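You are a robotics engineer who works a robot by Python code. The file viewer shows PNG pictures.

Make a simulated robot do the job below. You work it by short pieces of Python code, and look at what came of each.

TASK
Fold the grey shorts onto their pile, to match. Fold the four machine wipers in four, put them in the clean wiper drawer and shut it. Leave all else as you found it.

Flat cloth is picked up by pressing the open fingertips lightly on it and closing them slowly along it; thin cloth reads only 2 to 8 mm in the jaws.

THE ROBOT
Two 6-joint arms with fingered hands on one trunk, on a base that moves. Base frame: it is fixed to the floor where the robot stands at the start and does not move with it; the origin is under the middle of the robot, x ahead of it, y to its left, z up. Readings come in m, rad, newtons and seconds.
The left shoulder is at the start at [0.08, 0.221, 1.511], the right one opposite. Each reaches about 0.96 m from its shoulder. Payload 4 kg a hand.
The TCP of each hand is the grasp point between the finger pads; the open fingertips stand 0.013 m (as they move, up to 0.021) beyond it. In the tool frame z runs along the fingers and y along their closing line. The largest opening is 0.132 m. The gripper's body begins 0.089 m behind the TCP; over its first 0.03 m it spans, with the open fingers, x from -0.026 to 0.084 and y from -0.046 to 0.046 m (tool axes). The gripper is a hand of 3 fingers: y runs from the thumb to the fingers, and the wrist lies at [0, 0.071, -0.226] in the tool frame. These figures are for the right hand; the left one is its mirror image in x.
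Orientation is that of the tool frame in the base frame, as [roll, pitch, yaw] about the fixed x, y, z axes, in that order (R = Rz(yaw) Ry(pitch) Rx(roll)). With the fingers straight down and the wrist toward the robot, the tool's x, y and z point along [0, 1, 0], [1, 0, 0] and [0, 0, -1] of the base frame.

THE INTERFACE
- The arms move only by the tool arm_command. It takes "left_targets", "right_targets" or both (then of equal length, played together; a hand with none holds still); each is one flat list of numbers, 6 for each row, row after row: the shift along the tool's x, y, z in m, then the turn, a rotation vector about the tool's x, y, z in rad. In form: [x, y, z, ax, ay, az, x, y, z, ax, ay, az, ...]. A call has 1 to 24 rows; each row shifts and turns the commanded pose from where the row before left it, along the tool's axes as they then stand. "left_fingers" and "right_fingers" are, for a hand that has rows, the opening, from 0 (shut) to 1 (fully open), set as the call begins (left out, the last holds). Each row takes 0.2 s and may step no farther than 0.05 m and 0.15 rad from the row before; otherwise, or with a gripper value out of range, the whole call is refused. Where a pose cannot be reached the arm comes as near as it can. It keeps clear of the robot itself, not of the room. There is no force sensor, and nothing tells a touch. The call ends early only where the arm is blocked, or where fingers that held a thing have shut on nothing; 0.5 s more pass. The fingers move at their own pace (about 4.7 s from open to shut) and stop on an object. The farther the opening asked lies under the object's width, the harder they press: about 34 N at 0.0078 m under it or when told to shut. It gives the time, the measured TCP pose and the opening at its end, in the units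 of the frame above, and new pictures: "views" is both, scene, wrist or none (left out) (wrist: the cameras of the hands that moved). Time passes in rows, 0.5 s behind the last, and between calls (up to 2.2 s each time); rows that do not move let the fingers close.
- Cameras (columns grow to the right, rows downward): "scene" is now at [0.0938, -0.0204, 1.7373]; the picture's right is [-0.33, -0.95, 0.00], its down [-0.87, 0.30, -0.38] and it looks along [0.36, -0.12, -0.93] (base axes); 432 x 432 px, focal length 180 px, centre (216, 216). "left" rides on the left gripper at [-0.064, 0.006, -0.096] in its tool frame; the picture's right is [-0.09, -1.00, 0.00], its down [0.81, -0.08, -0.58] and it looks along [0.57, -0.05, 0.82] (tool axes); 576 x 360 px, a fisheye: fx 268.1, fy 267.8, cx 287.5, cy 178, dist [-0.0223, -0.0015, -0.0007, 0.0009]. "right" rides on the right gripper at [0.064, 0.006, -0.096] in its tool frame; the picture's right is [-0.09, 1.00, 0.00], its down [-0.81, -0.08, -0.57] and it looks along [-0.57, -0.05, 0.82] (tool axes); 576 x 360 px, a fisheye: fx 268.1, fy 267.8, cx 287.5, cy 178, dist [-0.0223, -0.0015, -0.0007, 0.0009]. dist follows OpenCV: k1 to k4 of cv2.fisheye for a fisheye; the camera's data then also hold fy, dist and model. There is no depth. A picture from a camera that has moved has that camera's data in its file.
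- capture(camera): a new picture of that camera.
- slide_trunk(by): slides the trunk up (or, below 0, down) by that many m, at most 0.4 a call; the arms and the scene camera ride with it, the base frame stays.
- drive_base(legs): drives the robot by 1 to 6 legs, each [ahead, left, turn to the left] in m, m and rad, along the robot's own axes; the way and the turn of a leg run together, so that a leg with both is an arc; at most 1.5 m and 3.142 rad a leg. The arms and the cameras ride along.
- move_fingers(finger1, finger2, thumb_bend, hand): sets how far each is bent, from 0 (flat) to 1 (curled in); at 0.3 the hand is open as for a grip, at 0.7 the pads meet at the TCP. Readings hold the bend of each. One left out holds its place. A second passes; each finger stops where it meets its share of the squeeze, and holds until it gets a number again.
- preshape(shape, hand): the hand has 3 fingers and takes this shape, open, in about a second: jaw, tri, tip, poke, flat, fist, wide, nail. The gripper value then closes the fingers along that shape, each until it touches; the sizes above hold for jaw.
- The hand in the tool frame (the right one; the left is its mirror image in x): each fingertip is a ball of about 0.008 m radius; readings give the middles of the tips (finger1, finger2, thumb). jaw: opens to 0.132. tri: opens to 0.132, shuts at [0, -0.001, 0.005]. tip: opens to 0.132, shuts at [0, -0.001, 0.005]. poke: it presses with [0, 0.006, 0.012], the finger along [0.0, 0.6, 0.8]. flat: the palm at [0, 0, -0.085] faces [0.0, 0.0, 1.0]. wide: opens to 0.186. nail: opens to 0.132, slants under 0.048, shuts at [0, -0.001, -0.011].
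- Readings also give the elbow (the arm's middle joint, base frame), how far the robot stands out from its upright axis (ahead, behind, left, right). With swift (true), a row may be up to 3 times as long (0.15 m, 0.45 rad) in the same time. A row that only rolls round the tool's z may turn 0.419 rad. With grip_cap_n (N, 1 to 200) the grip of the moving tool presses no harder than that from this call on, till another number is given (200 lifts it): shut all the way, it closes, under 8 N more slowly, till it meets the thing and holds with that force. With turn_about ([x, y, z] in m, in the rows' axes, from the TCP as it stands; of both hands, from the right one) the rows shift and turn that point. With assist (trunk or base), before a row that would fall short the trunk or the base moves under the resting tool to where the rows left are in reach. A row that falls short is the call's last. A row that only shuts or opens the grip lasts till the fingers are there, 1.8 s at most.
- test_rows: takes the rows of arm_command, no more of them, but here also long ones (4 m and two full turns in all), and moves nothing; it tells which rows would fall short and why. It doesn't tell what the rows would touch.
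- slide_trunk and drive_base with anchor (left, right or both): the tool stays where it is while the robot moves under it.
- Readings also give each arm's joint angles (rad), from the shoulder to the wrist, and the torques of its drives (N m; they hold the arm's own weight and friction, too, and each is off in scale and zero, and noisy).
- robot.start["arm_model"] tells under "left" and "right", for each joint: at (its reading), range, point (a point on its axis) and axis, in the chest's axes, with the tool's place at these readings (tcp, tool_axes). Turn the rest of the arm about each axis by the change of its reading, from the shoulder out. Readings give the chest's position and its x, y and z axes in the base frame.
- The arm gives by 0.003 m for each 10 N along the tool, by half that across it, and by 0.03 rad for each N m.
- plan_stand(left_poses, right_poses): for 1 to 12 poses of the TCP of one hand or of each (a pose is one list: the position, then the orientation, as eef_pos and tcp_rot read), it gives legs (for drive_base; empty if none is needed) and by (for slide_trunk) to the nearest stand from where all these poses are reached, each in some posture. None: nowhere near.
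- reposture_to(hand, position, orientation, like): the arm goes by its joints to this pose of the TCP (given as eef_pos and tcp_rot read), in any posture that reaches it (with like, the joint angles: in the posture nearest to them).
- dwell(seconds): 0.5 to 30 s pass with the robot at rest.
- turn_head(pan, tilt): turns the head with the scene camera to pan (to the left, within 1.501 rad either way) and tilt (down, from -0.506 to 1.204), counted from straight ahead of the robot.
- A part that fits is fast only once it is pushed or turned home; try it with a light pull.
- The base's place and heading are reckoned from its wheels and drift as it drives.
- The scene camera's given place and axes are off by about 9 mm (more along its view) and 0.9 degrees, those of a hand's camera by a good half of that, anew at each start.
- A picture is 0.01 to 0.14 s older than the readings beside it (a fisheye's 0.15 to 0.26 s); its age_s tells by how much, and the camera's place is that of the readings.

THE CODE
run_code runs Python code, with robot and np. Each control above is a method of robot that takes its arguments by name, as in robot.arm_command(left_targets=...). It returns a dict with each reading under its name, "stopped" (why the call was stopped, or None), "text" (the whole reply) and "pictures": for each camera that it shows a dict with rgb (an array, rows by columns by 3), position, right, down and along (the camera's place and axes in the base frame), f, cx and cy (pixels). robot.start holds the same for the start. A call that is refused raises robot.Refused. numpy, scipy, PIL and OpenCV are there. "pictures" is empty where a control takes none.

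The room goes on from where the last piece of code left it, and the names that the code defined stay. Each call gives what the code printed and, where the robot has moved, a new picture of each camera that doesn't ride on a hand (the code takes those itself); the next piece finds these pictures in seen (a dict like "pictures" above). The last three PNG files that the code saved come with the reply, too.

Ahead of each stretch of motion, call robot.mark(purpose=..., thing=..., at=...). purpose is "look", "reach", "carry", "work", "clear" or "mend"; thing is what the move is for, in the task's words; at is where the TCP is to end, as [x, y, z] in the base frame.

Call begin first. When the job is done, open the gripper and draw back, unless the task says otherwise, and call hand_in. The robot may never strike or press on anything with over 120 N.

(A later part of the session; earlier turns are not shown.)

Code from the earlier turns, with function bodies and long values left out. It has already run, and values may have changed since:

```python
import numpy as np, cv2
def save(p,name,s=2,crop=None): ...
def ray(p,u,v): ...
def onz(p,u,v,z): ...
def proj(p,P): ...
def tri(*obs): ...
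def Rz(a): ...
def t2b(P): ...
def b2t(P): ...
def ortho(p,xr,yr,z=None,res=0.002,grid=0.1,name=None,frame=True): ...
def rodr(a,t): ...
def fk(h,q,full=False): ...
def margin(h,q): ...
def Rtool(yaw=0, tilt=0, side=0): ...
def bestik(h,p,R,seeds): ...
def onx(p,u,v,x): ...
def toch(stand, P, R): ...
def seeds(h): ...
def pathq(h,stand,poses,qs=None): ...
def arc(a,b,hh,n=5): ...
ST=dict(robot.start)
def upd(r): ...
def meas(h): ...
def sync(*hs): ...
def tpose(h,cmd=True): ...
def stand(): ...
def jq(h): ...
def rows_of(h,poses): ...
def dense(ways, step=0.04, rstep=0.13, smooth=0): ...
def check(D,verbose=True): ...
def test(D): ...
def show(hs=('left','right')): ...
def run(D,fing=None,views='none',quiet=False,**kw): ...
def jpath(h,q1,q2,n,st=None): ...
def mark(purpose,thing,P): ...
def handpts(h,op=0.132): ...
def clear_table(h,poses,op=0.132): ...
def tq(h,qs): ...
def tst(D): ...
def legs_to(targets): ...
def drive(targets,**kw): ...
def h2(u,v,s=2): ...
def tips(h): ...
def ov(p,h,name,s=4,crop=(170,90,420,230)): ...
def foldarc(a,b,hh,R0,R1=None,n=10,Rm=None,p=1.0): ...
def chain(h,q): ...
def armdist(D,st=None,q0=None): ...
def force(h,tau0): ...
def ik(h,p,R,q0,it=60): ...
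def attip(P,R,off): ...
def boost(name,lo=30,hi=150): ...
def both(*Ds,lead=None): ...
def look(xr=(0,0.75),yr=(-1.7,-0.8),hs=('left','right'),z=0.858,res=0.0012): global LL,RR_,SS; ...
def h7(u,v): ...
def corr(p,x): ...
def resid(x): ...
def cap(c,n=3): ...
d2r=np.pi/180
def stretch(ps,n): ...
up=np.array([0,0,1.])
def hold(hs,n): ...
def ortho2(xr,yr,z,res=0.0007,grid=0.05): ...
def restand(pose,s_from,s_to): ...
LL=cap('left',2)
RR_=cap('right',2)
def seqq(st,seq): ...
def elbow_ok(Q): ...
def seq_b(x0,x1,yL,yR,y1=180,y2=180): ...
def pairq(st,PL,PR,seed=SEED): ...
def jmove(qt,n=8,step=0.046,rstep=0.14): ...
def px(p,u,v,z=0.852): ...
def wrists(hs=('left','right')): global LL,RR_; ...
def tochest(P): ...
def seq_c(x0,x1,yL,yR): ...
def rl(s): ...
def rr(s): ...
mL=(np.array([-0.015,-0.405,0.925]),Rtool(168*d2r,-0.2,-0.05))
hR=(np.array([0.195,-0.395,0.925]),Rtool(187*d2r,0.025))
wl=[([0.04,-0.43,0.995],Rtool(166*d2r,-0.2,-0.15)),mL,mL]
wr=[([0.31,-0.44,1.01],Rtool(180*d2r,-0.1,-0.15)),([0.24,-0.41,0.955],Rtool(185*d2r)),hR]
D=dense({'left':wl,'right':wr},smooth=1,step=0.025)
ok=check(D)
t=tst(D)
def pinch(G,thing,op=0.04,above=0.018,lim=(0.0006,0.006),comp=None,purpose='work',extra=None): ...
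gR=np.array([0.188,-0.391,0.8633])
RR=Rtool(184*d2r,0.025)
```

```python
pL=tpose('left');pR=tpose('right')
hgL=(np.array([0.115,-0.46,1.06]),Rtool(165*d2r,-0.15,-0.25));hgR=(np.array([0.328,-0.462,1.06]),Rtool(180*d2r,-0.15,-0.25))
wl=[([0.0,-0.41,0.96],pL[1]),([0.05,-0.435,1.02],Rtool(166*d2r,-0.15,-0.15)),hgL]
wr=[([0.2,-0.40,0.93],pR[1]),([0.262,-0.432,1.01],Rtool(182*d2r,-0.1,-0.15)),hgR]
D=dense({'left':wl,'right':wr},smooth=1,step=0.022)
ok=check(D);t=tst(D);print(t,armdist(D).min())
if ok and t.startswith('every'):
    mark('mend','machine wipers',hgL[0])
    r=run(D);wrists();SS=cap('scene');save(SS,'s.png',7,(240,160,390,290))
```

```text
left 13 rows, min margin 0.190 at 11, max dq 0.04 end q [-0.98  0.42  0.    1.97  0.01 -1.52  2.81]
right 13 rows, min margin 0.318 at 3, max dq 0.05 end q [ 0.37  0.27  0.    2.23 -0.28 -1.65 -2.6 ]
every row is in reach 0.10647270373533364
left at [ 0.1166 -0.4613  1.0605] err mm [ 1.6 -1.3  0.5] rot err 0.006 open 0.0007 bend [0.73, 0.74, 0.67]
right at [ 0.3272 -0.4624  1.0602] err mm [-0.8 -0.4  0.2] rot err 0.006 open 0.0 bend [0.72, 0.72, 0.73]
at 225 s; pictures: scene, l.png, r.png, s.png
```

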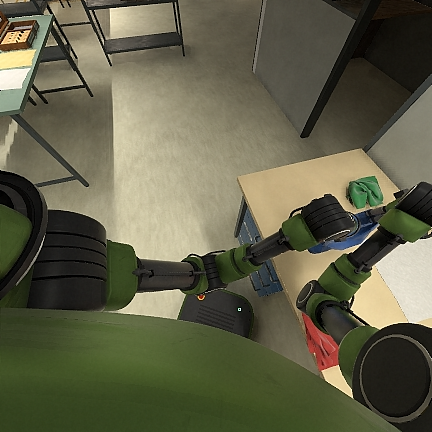

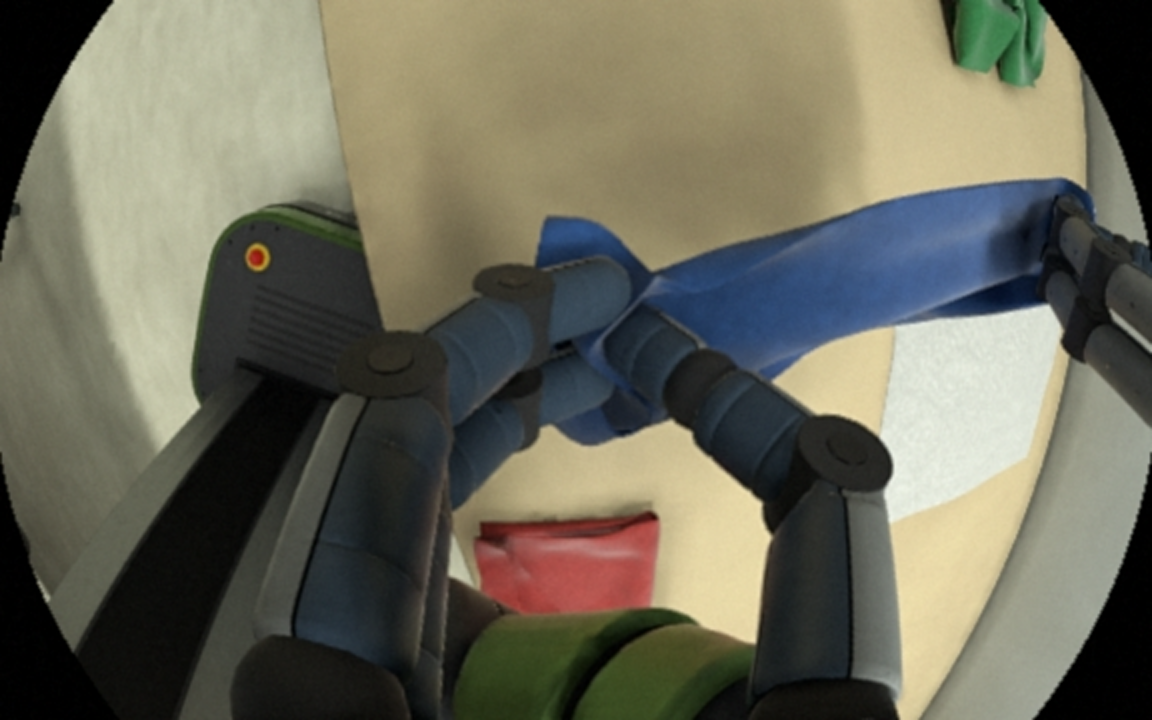

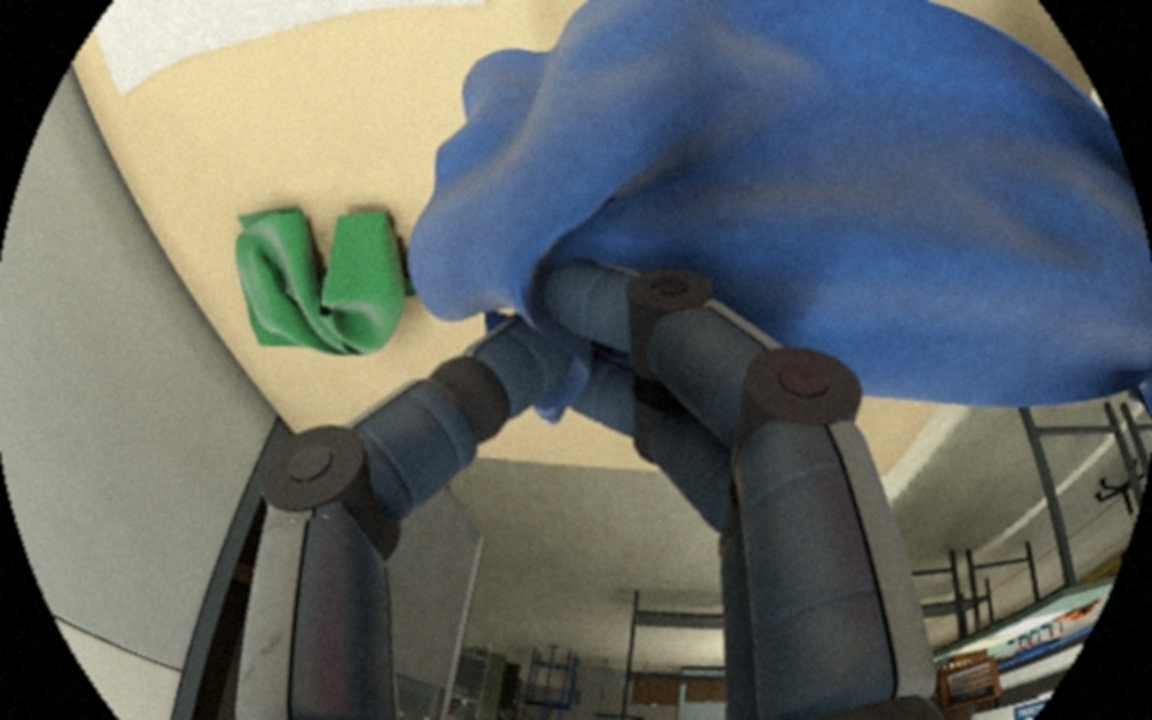

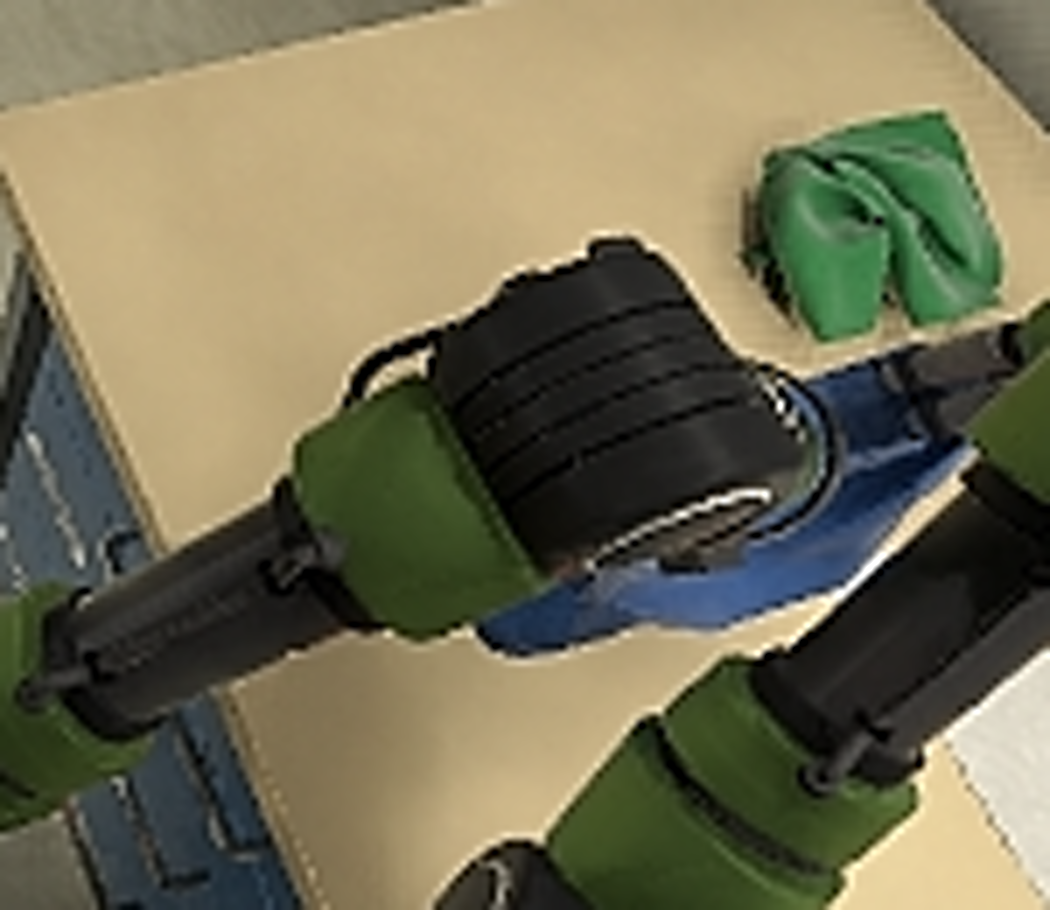

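```python
lay=[(-0.445,1.02,0.9),(-0.385,0.96,0.7),(-0.325,0.908,0.4),(-0.285,0.885,0.15),(-0.262,0.876,0.0)]
wl=[([0.118,y,z],Rtool((165)*d2r,-0.15*s,-0.25*s)) for y,z,s in lay];wr=[([0.326,y-0.002,z],Rtool(182*d2r,-0.15*s,-0.25*s)) for y,z,s in lay]
D=dense({'left':wl,'right':wr},smooth=1,step=0.02)
ok=check(D);t=tst(D);print(t,armdist(D).min())
if ok and t.startswith('every'):
    mark('mend','machine wipers',wl[-1][0])
    r=run(D);look(xr=(-0.05,0.5),yr=(-0.65,-0.1),z=0.853,res=0.0008)
```

```text
left 14 rows, min margin 0.200 at 0, max dq 0.08 end q [-0.53  0.5   0.    1.32  0.46 -1.29  2.42]
right 14 rows, min margin 0.374 at 0, max dq 0.13 end q [ 0.03  0.56  0.    1.22 -0.55 -1.34 -2.22]
every row is in reach 0.10833248040882122
left at [ 0.1188 -0.2619  0.8775] err mm [0.8 0.1 1.5] rot err 0.004 open 0.0007 bend [0.73, 0.74, 0.67]
right at [ 0.3254 -0.2645  0.8755] err mm [-0.6 -0.5 -0.5] rot err 0.004 open 0.0 bend [0.72, 0.72, 0.73]
at 228 s; pictures: scene, l.png, r.png, o.png
```

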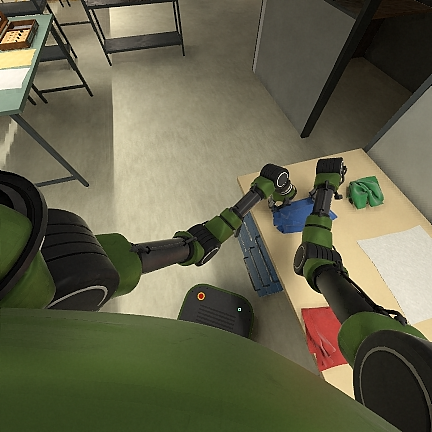

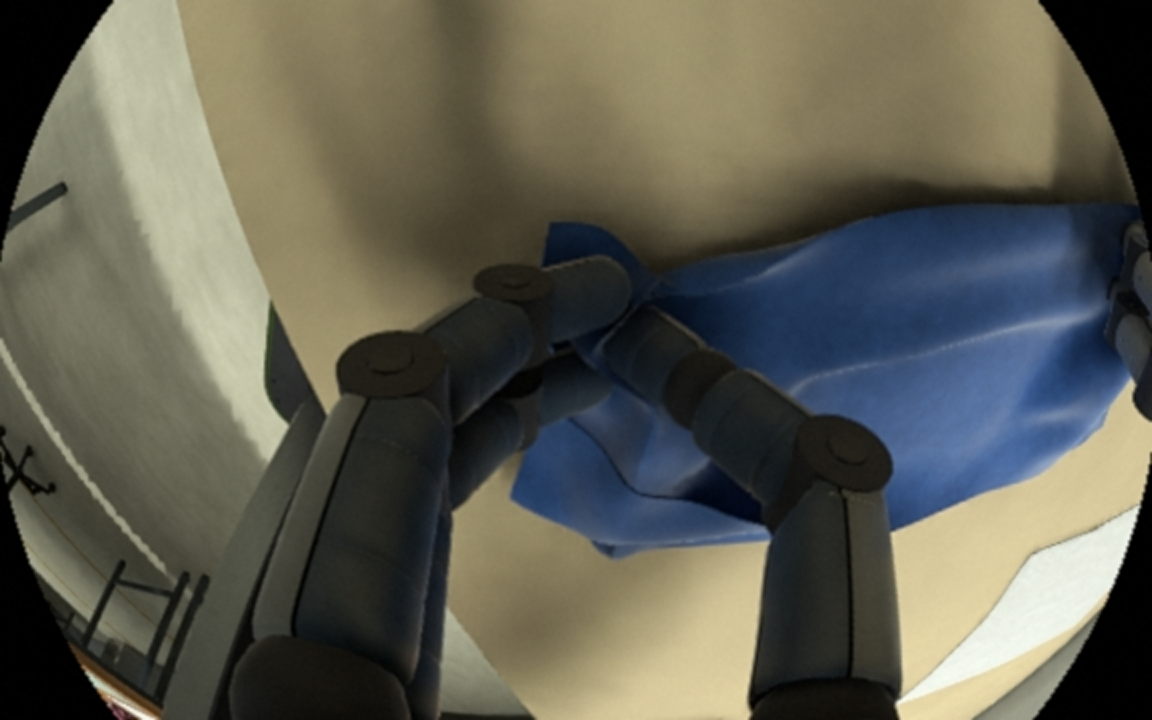

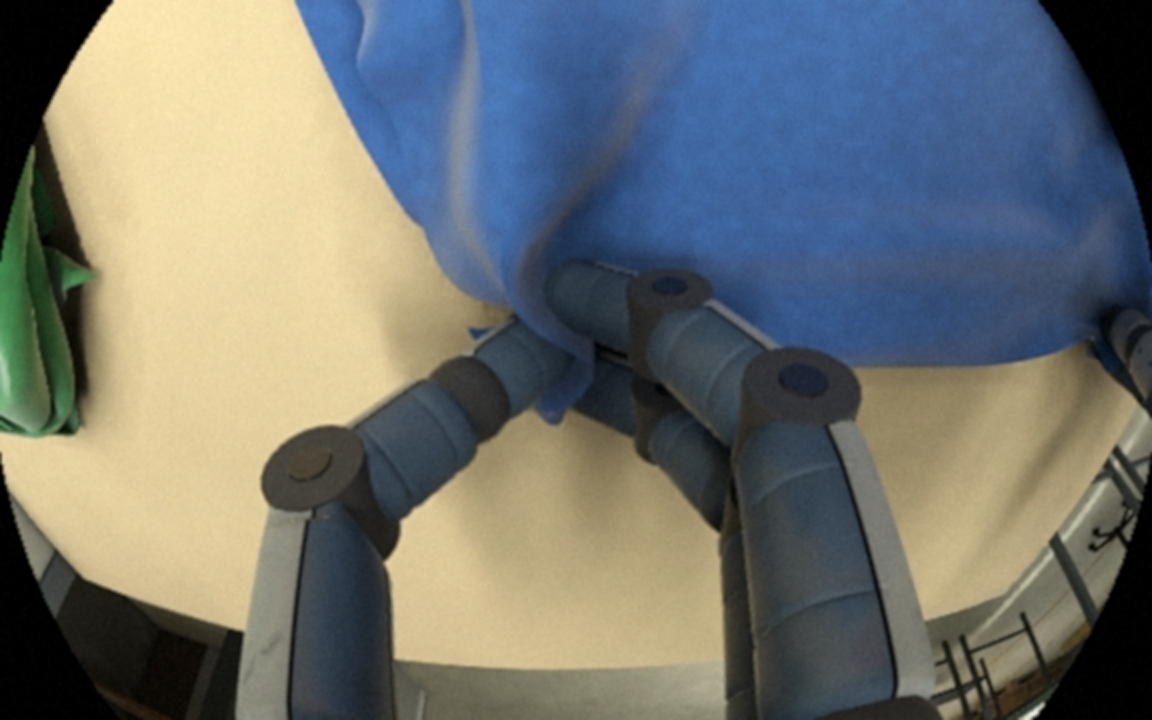

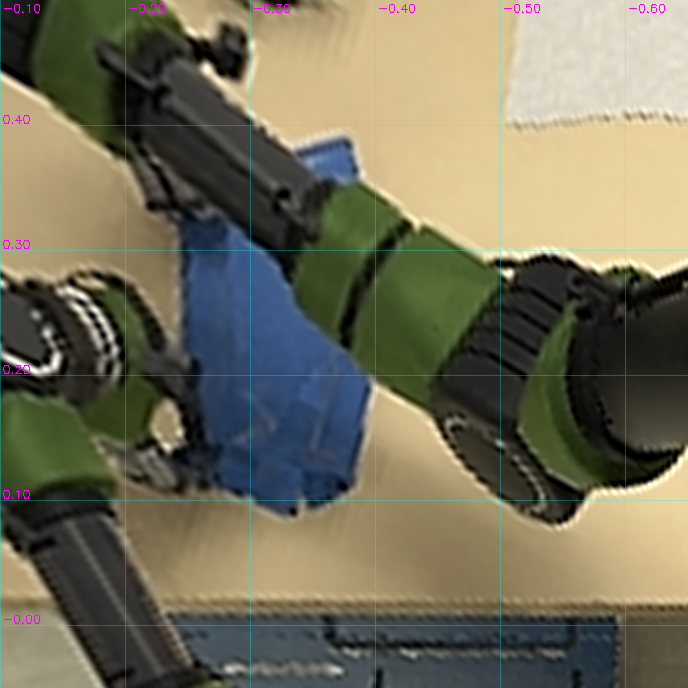

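```python
def unpinch(hs,dirs,op=0.045,z=0.8662,lift=0.06,tilt=0.025):
    W={};k=int(round(op/0.0056));D1={};D2={}
    for h in hs:
        P,R=tpose(h);y=R[:,1].copy();y[2]=0;y/=np.linalg.norm(y);Rl=Rtool(np.arctan2(y[1],y[0]),tilt)
        P0=np.array([P[0],P[1],z]);W[h]=[(P0,Rl)];v=y*dirs[h]*op/2
        D2[h]=[(P0+v*min(1,(i+1)/k),Rl) for i in range(k+1)]+[(P0+v+up*d,Rl) for d in (0.008,0.025,lift)]
    r=run(dense(W,step=0.006),quiet=True)
    if r.get('bad'): return r
    return run(D2,fing={h:op for h in hs})
mark('clear','machine wipers',[0.1,-0.26,0.93])
r=unpinch(['left','right'],{'left':1,'right':-1});wrists();ortho2((0.0,0.45),(-0.5,-0.18),0.856)
```

```text
left at [ 0.0968 -0.2564  0.9264] err mm [ 0.5 -0.2  0.2] rot err 0.003 open 0.0449 bend [0.56, 0.57, 0.56]
right at [ 0.349  -0.263   0.9257] err mm [ 0.5  0.2 -0.5] rot err 0.004 open 0.0435 bend [0.57, 0.56, 0.57]
at 232 s; pictures: scene, l.png, r.png, o2.png
```

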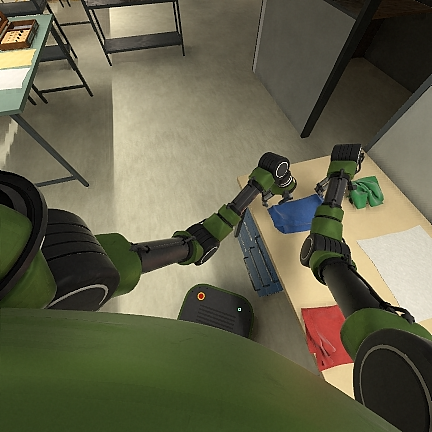

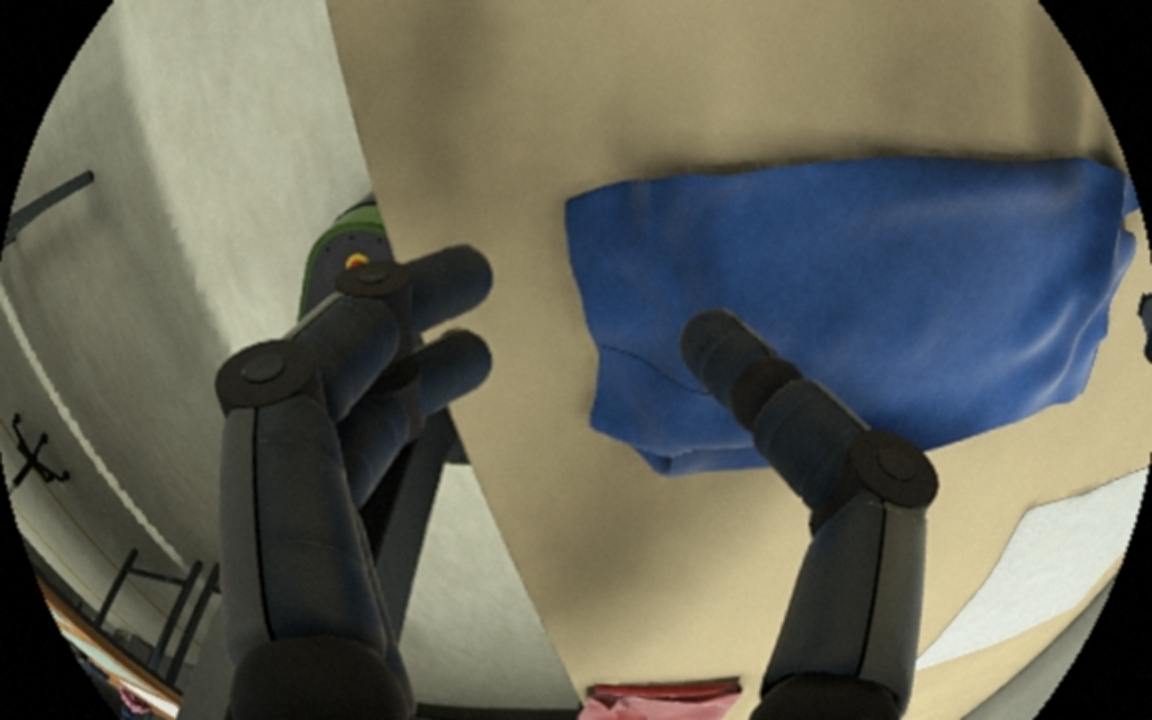

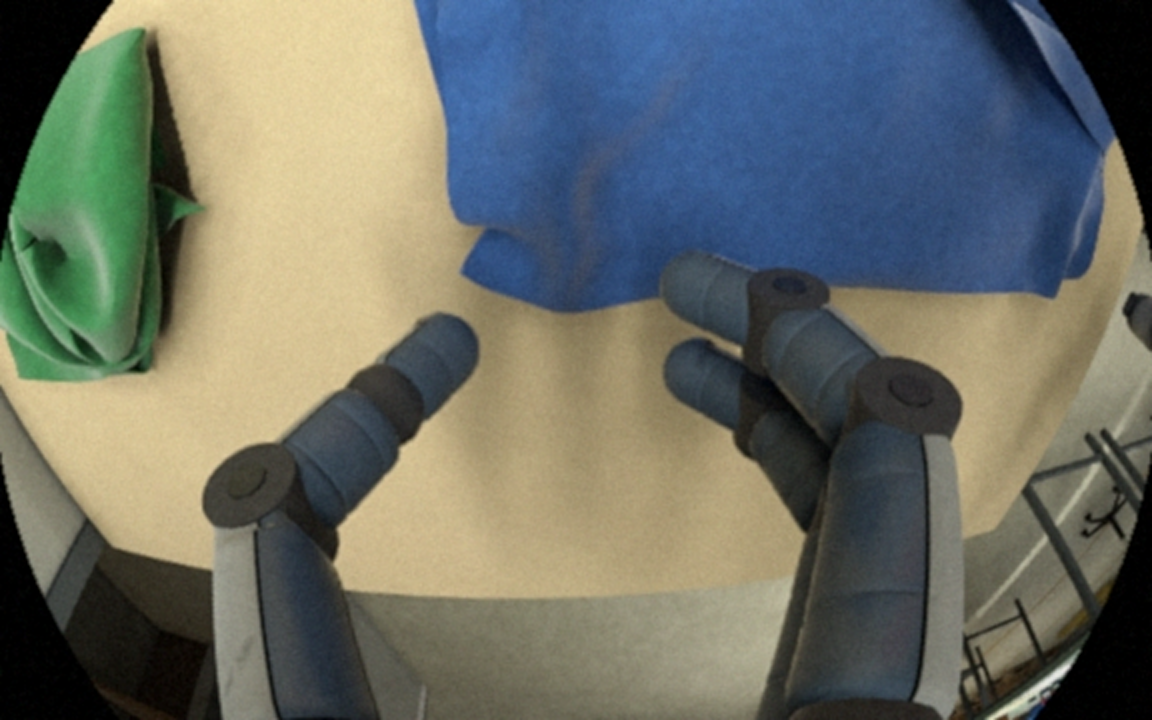

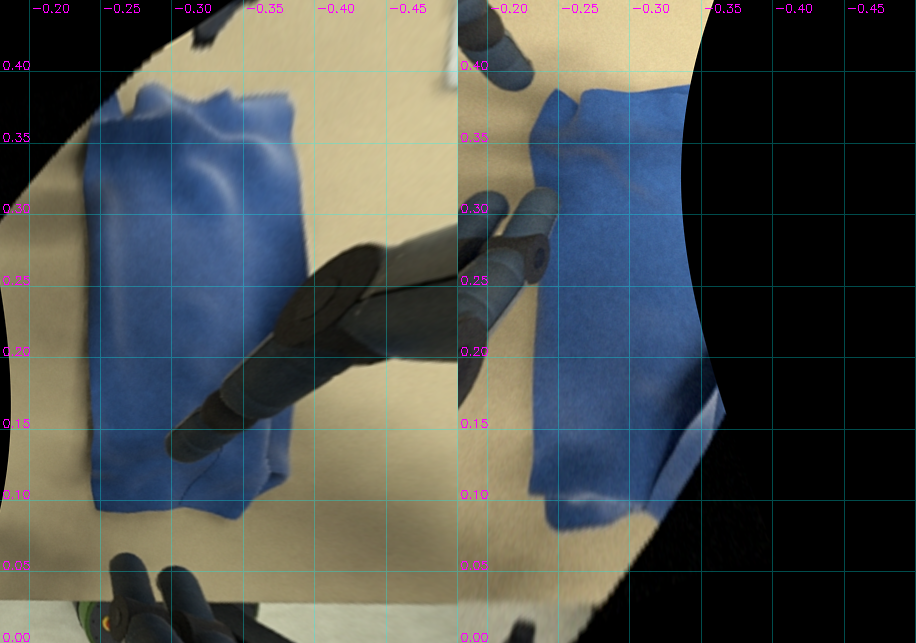

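```python
sync()
gL=np.array([0.239,-0.261,0.8633]);gR=np.array([0.239,-0.374,0.8633])
RL=Rtool(170*d2r,0.025,0.02);RR=Rtool(183*d2r,0.025,-0.02)
hL=(np.array([0.125,-0.261,1.045]),Rtool(170*d2r,-0.35,0.05));hR=(np.array([0.125,-0.374,1.045]),Rtool(183*d2r,-0.35,-0.08))
up1=[(gL+[0,0,0.05],RL),(gL+[-0.015,0,0.13],Rtool(170*d2r,-0.15,0.04)),(gL+[-0.05,0,0.18],Rtool(170*d2r,-0.25,0.05)),hL]
up2=[(gR+[0,0,0.05],RR),(gR+[-0.015,0,0.13],Rtool(183*d2r,-0.15,-0.05)),(gR+[-0.05,0,0.18],Rtool(183*d2r,-0.25,-0.07)),hR]
lay=[(0.135,1.005,-0.33),(0.185,0.95,-0.27),(0.24,0.902,-0.2),(0.275,0.88,-0.12)]
l1=[([x,-0.261,z],Rtool(170*d2r,tl,0.03)) for x,z,tl in lay];l2=[([x,-0.374,z],Rtool(183*d2r,tl,-0.04)) for x,z,tl in lay]
wl=[([0.14,-0.255,0.93],Rtool(167*d2r)),(gL+0.05*up,RL)];wr=[([0.31,-0.37,0.93],Rtool(183*d2r)),(gR+0.05*up,RR)]
Dall=dense({'left':wl+[(gL,RL)]+up1+l1,'right':wr+[(gR,RR)]+up2+l2},smooth=1)
ok=check(Dall);t=tst(Dall);print(t,armdist(Dall).min())
if ok and t.startswith('every'):
    mark('reach','machine wipers',gL)
    r=run(dense({'left':wl,'right':wr},smooth=1,step=0.035),fing={'left':0.044,'right':0.044},quiet=True)
    okp=pinch({'left':(gL,RL),'right':(gR,RR)},'machine wipers',op=0.044);wrists()
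```

```text
left 19 rows, min margin -0.007 at 18, max dq 0.68 end q [-0.6   1.09  0.    0.2   0.7  -0.68  2.18]
right 19 rows, min margin 0.235 at 12, max dq 0.17 end q [ 0.05  0.16  0.    1.79 -0.58 -1.37 -2.31]
every row is in reach 0.11237525781431612
at 232 s; pictures: scene
```

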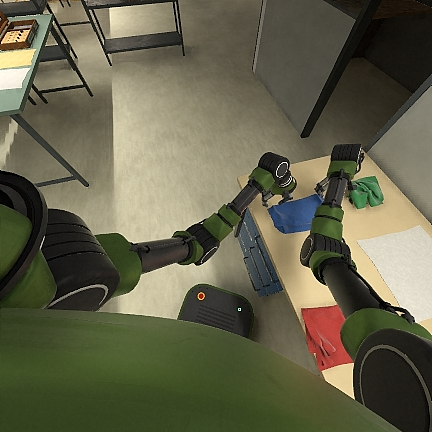

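```python
yl,yr_=-0.31,-0.423
hL=(np.array([0.11,yl,1.045]),Rtool(168*d2r,-0.35,0.05));hR=(np.array([0.11,yr_,1.045]),Rtool(183*d2r,-0.35,-0.12))
up1[-1]=hL;up2[-1]=hR
lay=[(0.12,1.005,-0.33),(0.17,0.95,-0.3),(0.225,0.902,-0.25),(0.258,0.881,-0.2)]
l1=[([x,yl,z],Rtool(168*d2r,tl,0.03)) for x,z,tl in lay];l2=[([x,yr_,z],Rtool(183*d2r,tl,-0.06)) for x,z,tl in lay]
Dall=dense({'left':wl+[(gL,RL)]+up1+l1,'right':wr+[(gR,RR)]+up2+l2},smooth=1)
ok=check(Dall);t=tst(Dall);print(t,armdist(Dall).min(),pairq(stand(),(gL,RL),(gR,RR)))
if ok and t.startswith('every'):
    mark('reach','machine wipers',gL)
    r=run(dense({'left':wl,'right':wr},smooth=1,step=0.035),fing={'left':0.044,'right':0.044},quiet=True)
    okp=pinch({'left':(gL,RL),'right':(gR,RR)},'machine wipers',op=0.044);wrists()
```

```text
left 20 rows, min margin 0.296 at 6, max dq 0.32 end q [-0.65  0.77  0.    0.81  0.59 -0.86  2.38]
right 20 rows, min margin 0.109 at 13, max dq 0.16 end q [ 0.07 -0.01  0.    1.97 -0.62 -1.3  -2.31]
every row is in reach 0.11299191120622577 (np.float64(0.17825697401689383), np.float64(0.11263797529280588), {'left': array([-0.6121,  1.0762,  0.    ,  0.2132,  0.5082, -0.7644,  2.3289]), 'right': array([ 0.0387,  0.1661,  0.    ,  1.7721, -0.4978, -1.4769, -2.315 ])})
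left at [ 0.2405 -0.2605  0.8659] err mm [1.5 0.5 2.6] rot err 0.005 open 0.0445 bend [0.56, 0.57, 0.57]
right at [ 0.2387 -0.3745  0.8666] err mm [-0.3 -0.5  3.3] rot err 0.007 open 0.0435 bend [0.57, 0.57, 0.57]
left at [ 0.2411 -0.2612  0.8663] err mm [ 2.1 -0.2  3. ] rot err 0.004 open 0.0 bend [0.71, 0.71, 0.69]
right at [ 0.2382 -0.3734  0.8652] err mm [-0.8  0.6  1.9] rot err 0.003 open 0.0007 bend [0.73, 0.72, 0.68]
held? {'left': True, 'right': True}
at 240 s; pictures: scene, l.png, r.png
```

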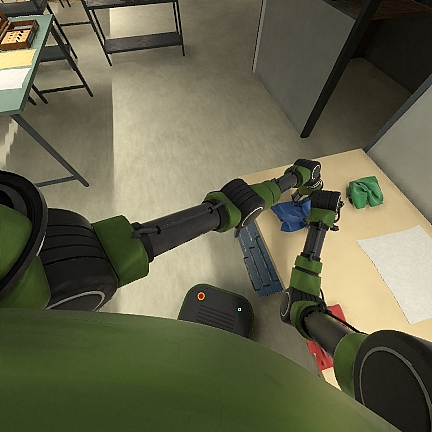

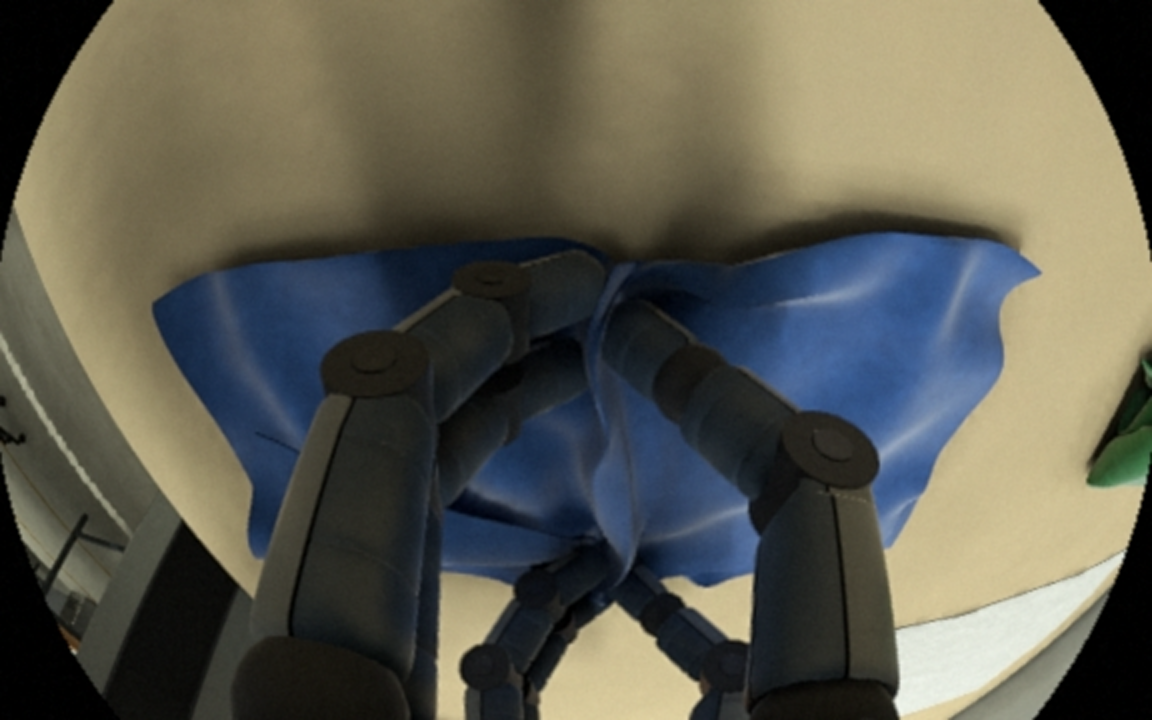

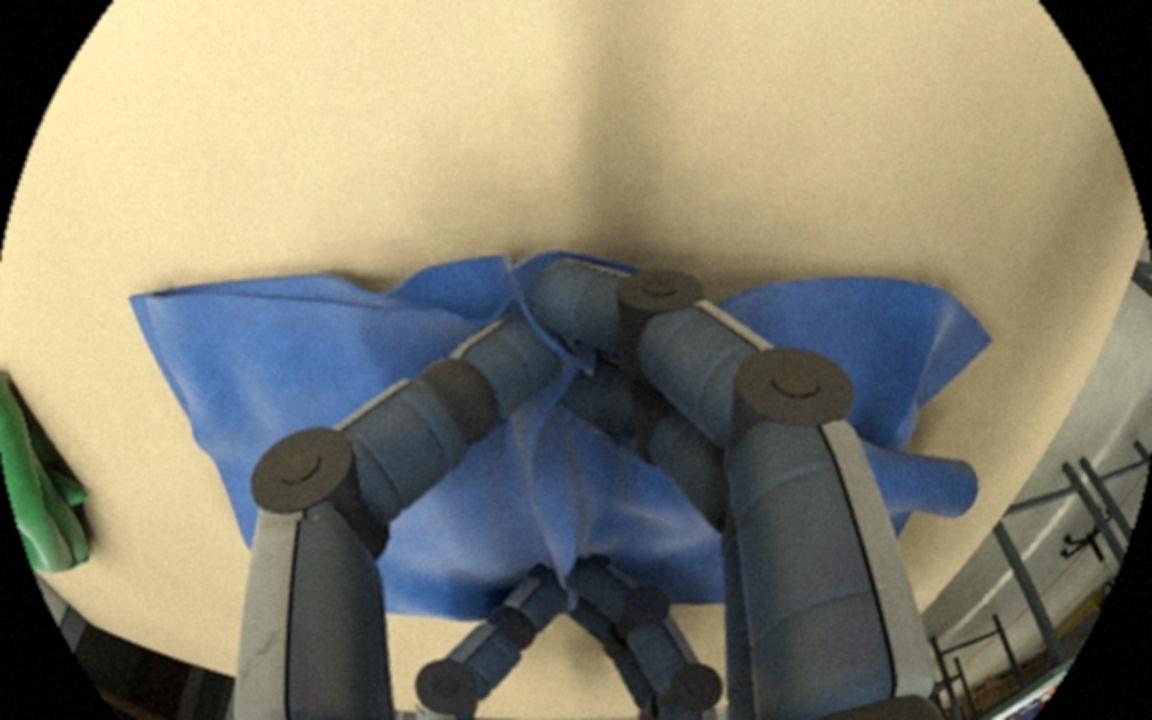

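```python
mark('work','machine wipers',hL[0])
r=run(dense({'left':up1,'right':up2},smooth=1,step=0.025));wrists();SS=cap('scene');save(SS,'s.png',7,(240,160,390,290))
```

```text
left at [ 0.11   -0.3103  1.0458] err mm [-0.  -0.3  0.8] rot err 0.004 open 0.0 bend [0.71, 0.71, 0.69]
right at [ 0.1088 -0.4219  1.046 ] err mm [-1.2  1.1  1. ] rot err 0.005 open 0.0003 bend [0.73, 0.72, 0.68]
at 245 s; pictures: scene, l.png, r.png, s.png
```

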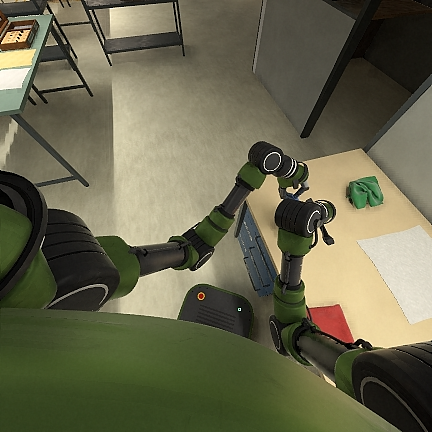

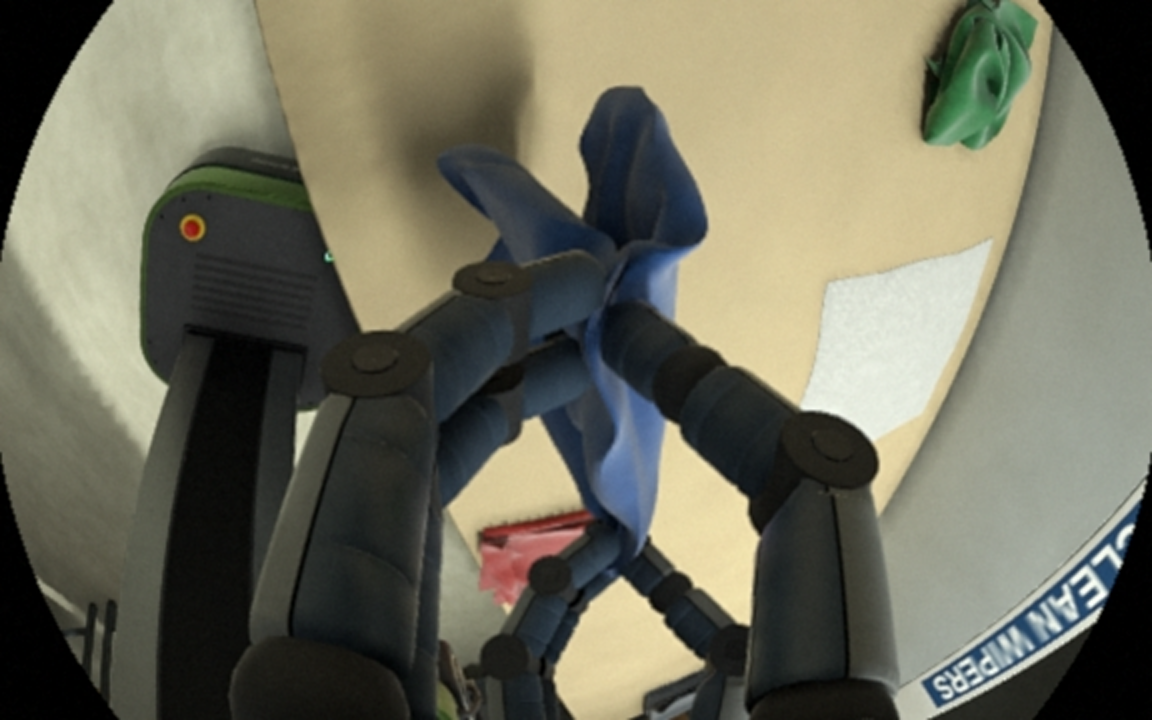

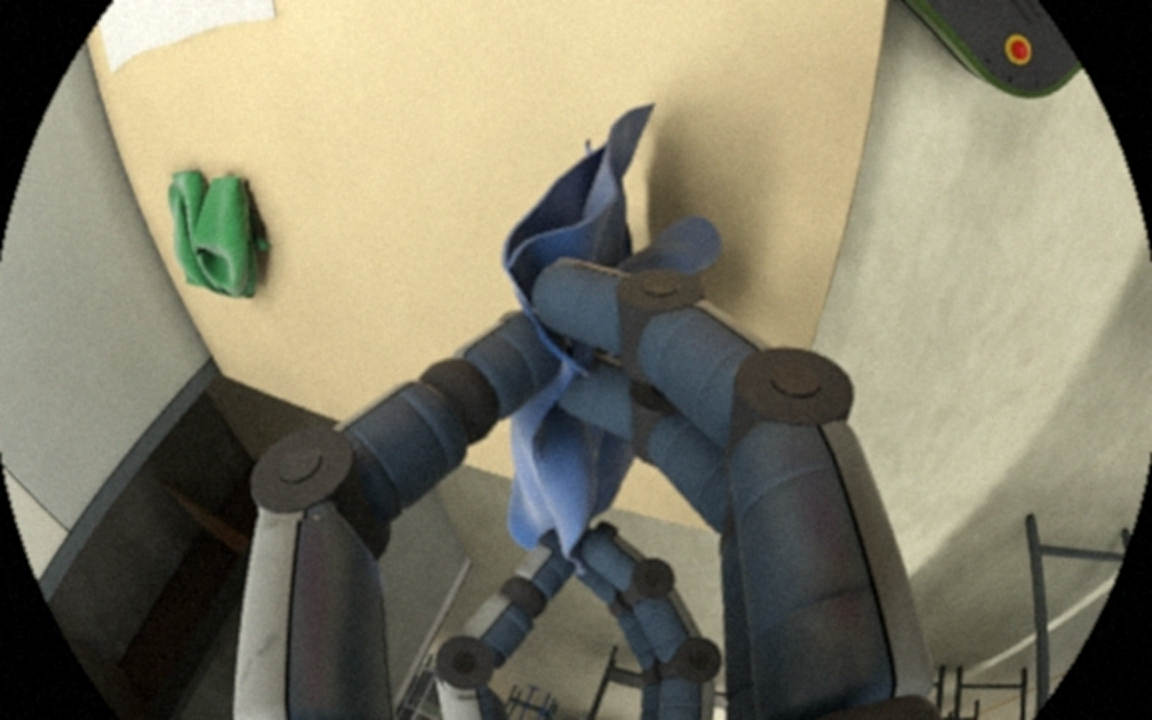

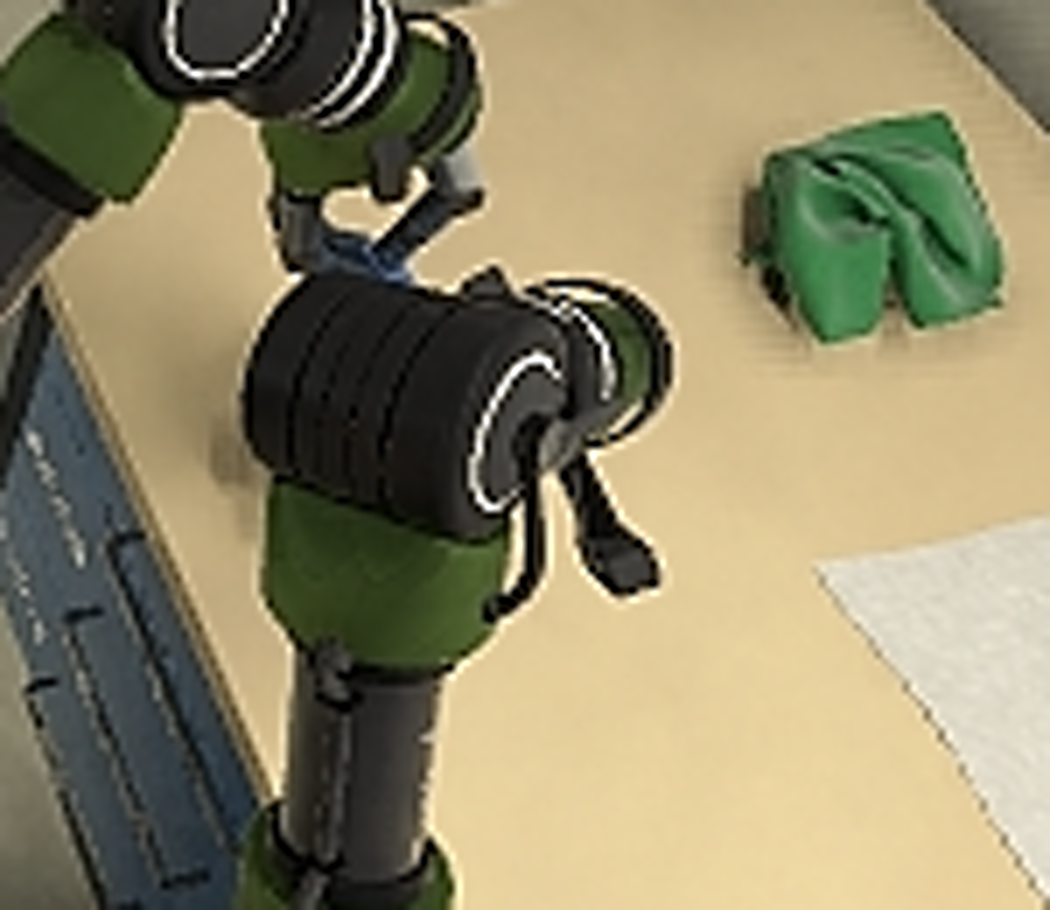

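```python
lay=[(0.112,1.015,-0.35),(0.15,0.988,-0.33),(0.195,0.945,-0.3),(0.24,0.905,-0.28),(0.28,0.882,-0.25)]
l1=[([x,yl,z],Rtool(168*d2r,tl,0.03)) for x,z,tl in lay];l2=[([x,yr_,z],Rtool(183*d2r,tl,-0.08)) for x,z,tl in lay]
D=dense({'left':l1,'right':l2},smooth=1,step=0.02)
ok=check(D);t=tst(D);print(t)
if ok and t.startswith('every'):
    mark('work','machine wipers',l1[-1][0])
    r=run(D);look(xr=(-0.05,0.5),yr=(-0.65,-0.1),z=0.855,res=0.0008)
```

```text
left 13 rows, min margin 0.378 at 0, max dq 0.19 end q [-0.65  0.83  0.    0.68  0.68 -0.77  2.29]
right 13 rows, min margin 0.138 at 0, max dq 0.06 end q [ 0.11 -0.    0.    1.95 -0.63 -1.23 -2.31]
every row is in reach
left at [ 0.2802 -0.3102  0.8823] err mm [ 0.2 -0.2  0.3] rot err 0.007 open 0.0 bend [0.71, 0.71, 0.69]
right at [ 0.2788 -0.4223  0.8829] err mm [-1.2  0.7  0.9] rot err 0.004 open 0.0003 bend [0.73, 0.72, 0.68]
at 248 s; pictures: scene, l.png, r.png, o.png
```

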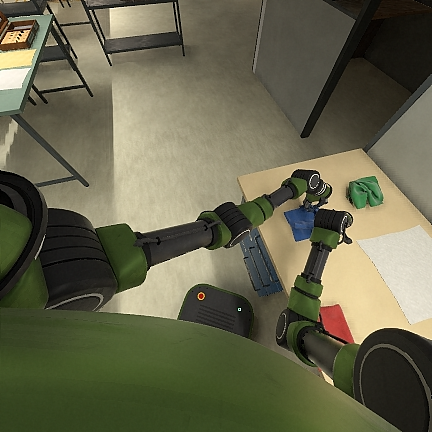

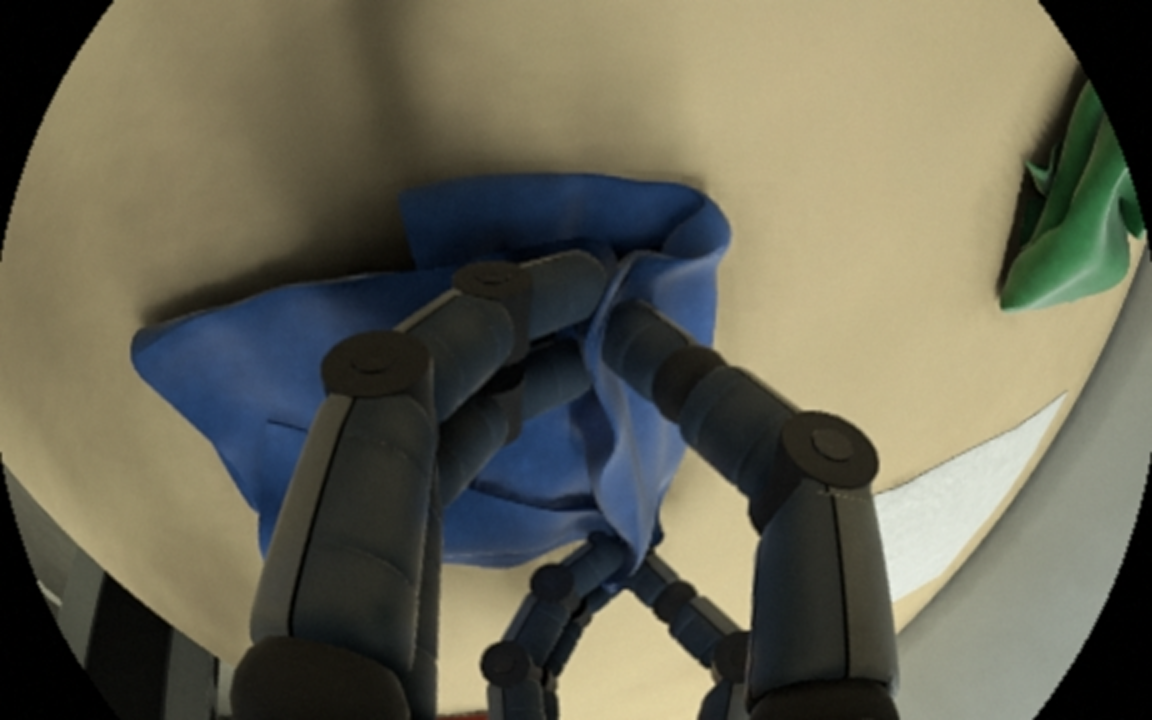

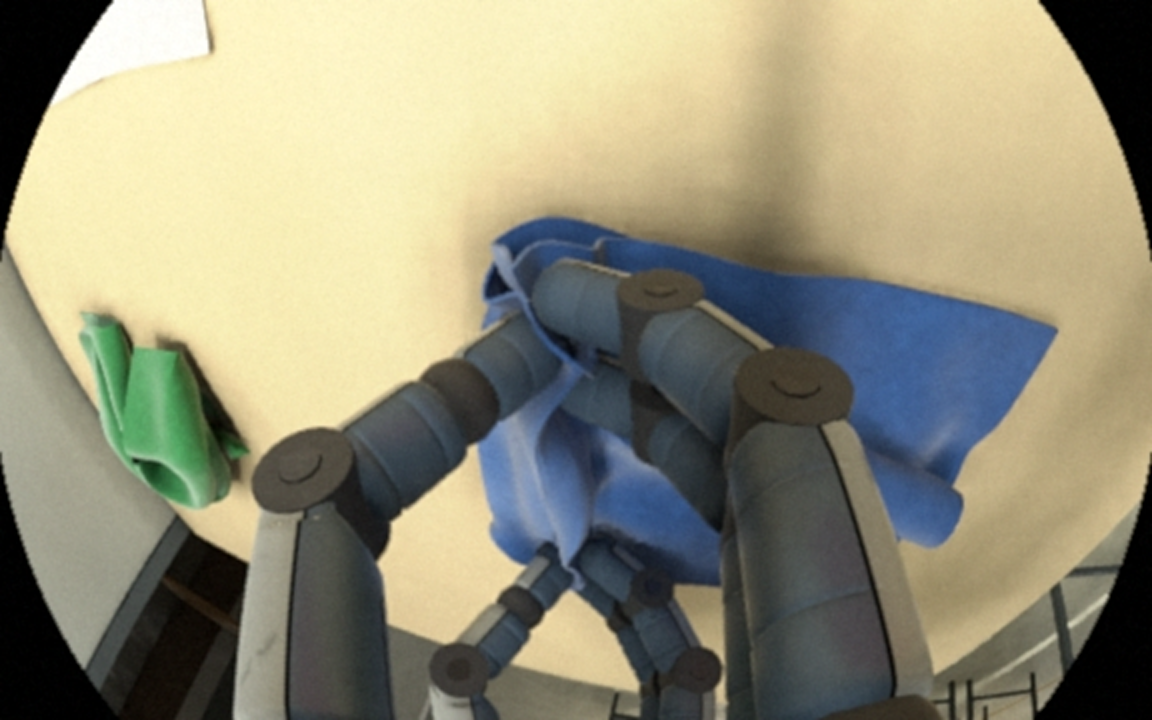

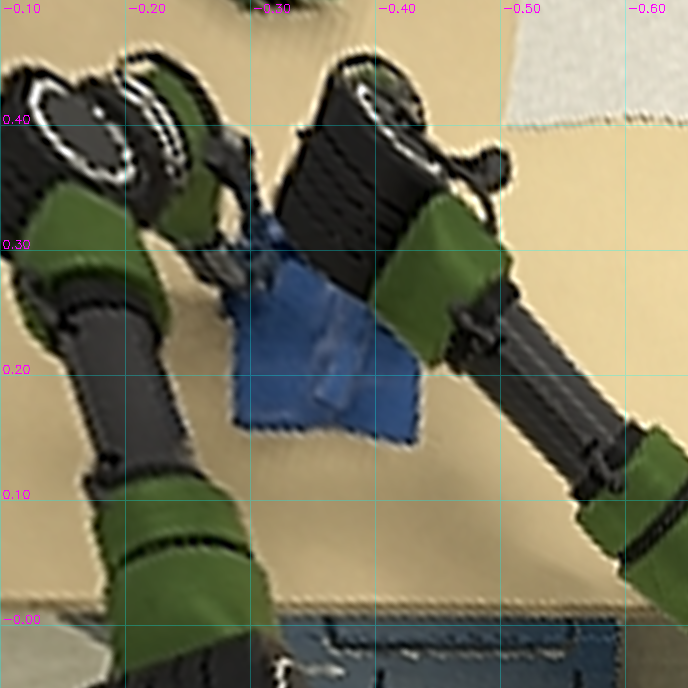

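```python
print(px(LL,400,195),px(LL,730,235,0.862),px(LL,133,350,0.865))
l1=[([0.30,yl-0.012,0.892],Rtool(168*d2r,-0.33,0.0)),([0.332,yl-0.025,0.888],Rtool(168*d2r,-0.42,0.0))]
l2=[([0.30,yr_-0.012,0.892],Rtool(183*d2r,-0.33,-0.08)),([0.332,yr_-0.025,0.888],Rtool(183*d2r,-0.42,-0.08))]
D=dense({'left':l1,'right':l2},smooth=1,step=0.015)
ok=check(D);t=tst(D);print(t)
if ok and t.startswith('every'):
    mark('work','machine wipers',l1[-1][0])
    r=run(D);wrists()
```

```text
[ 0.2496 -0.2792  0.852 ] [ 0.3289 -0.3043  0.862 ] [ 0.1675 -0.2904  0.865 ]
left 5 rows, min margin 0.341 at 4, max dq 0.17 end q [-0.7   0.96  0.    0.38  1.06 -0.51  1.91]
right 5 rows, min margin 0.600 at 1, max dq 0.05 end q [ 0.19 -0.03  0.    1.93 -0.72 -1.01 -2.3 ]
every row is in reach
left at [ 0.3334 -0.3352  0.8882] err mm [ 1.4 -0.2  0.2] rot err 0.002 open 0.0 bend [0.71, 0.71, 0.69]
right at [ 0.331  -0.4481  0.8881] err mm [-1.  -0.1  0.1] rot err 0.009 open 0.0003 bend [0.73, 0.72, 0.68]
at 250 s; pictures: scene, l.png, r.png
```

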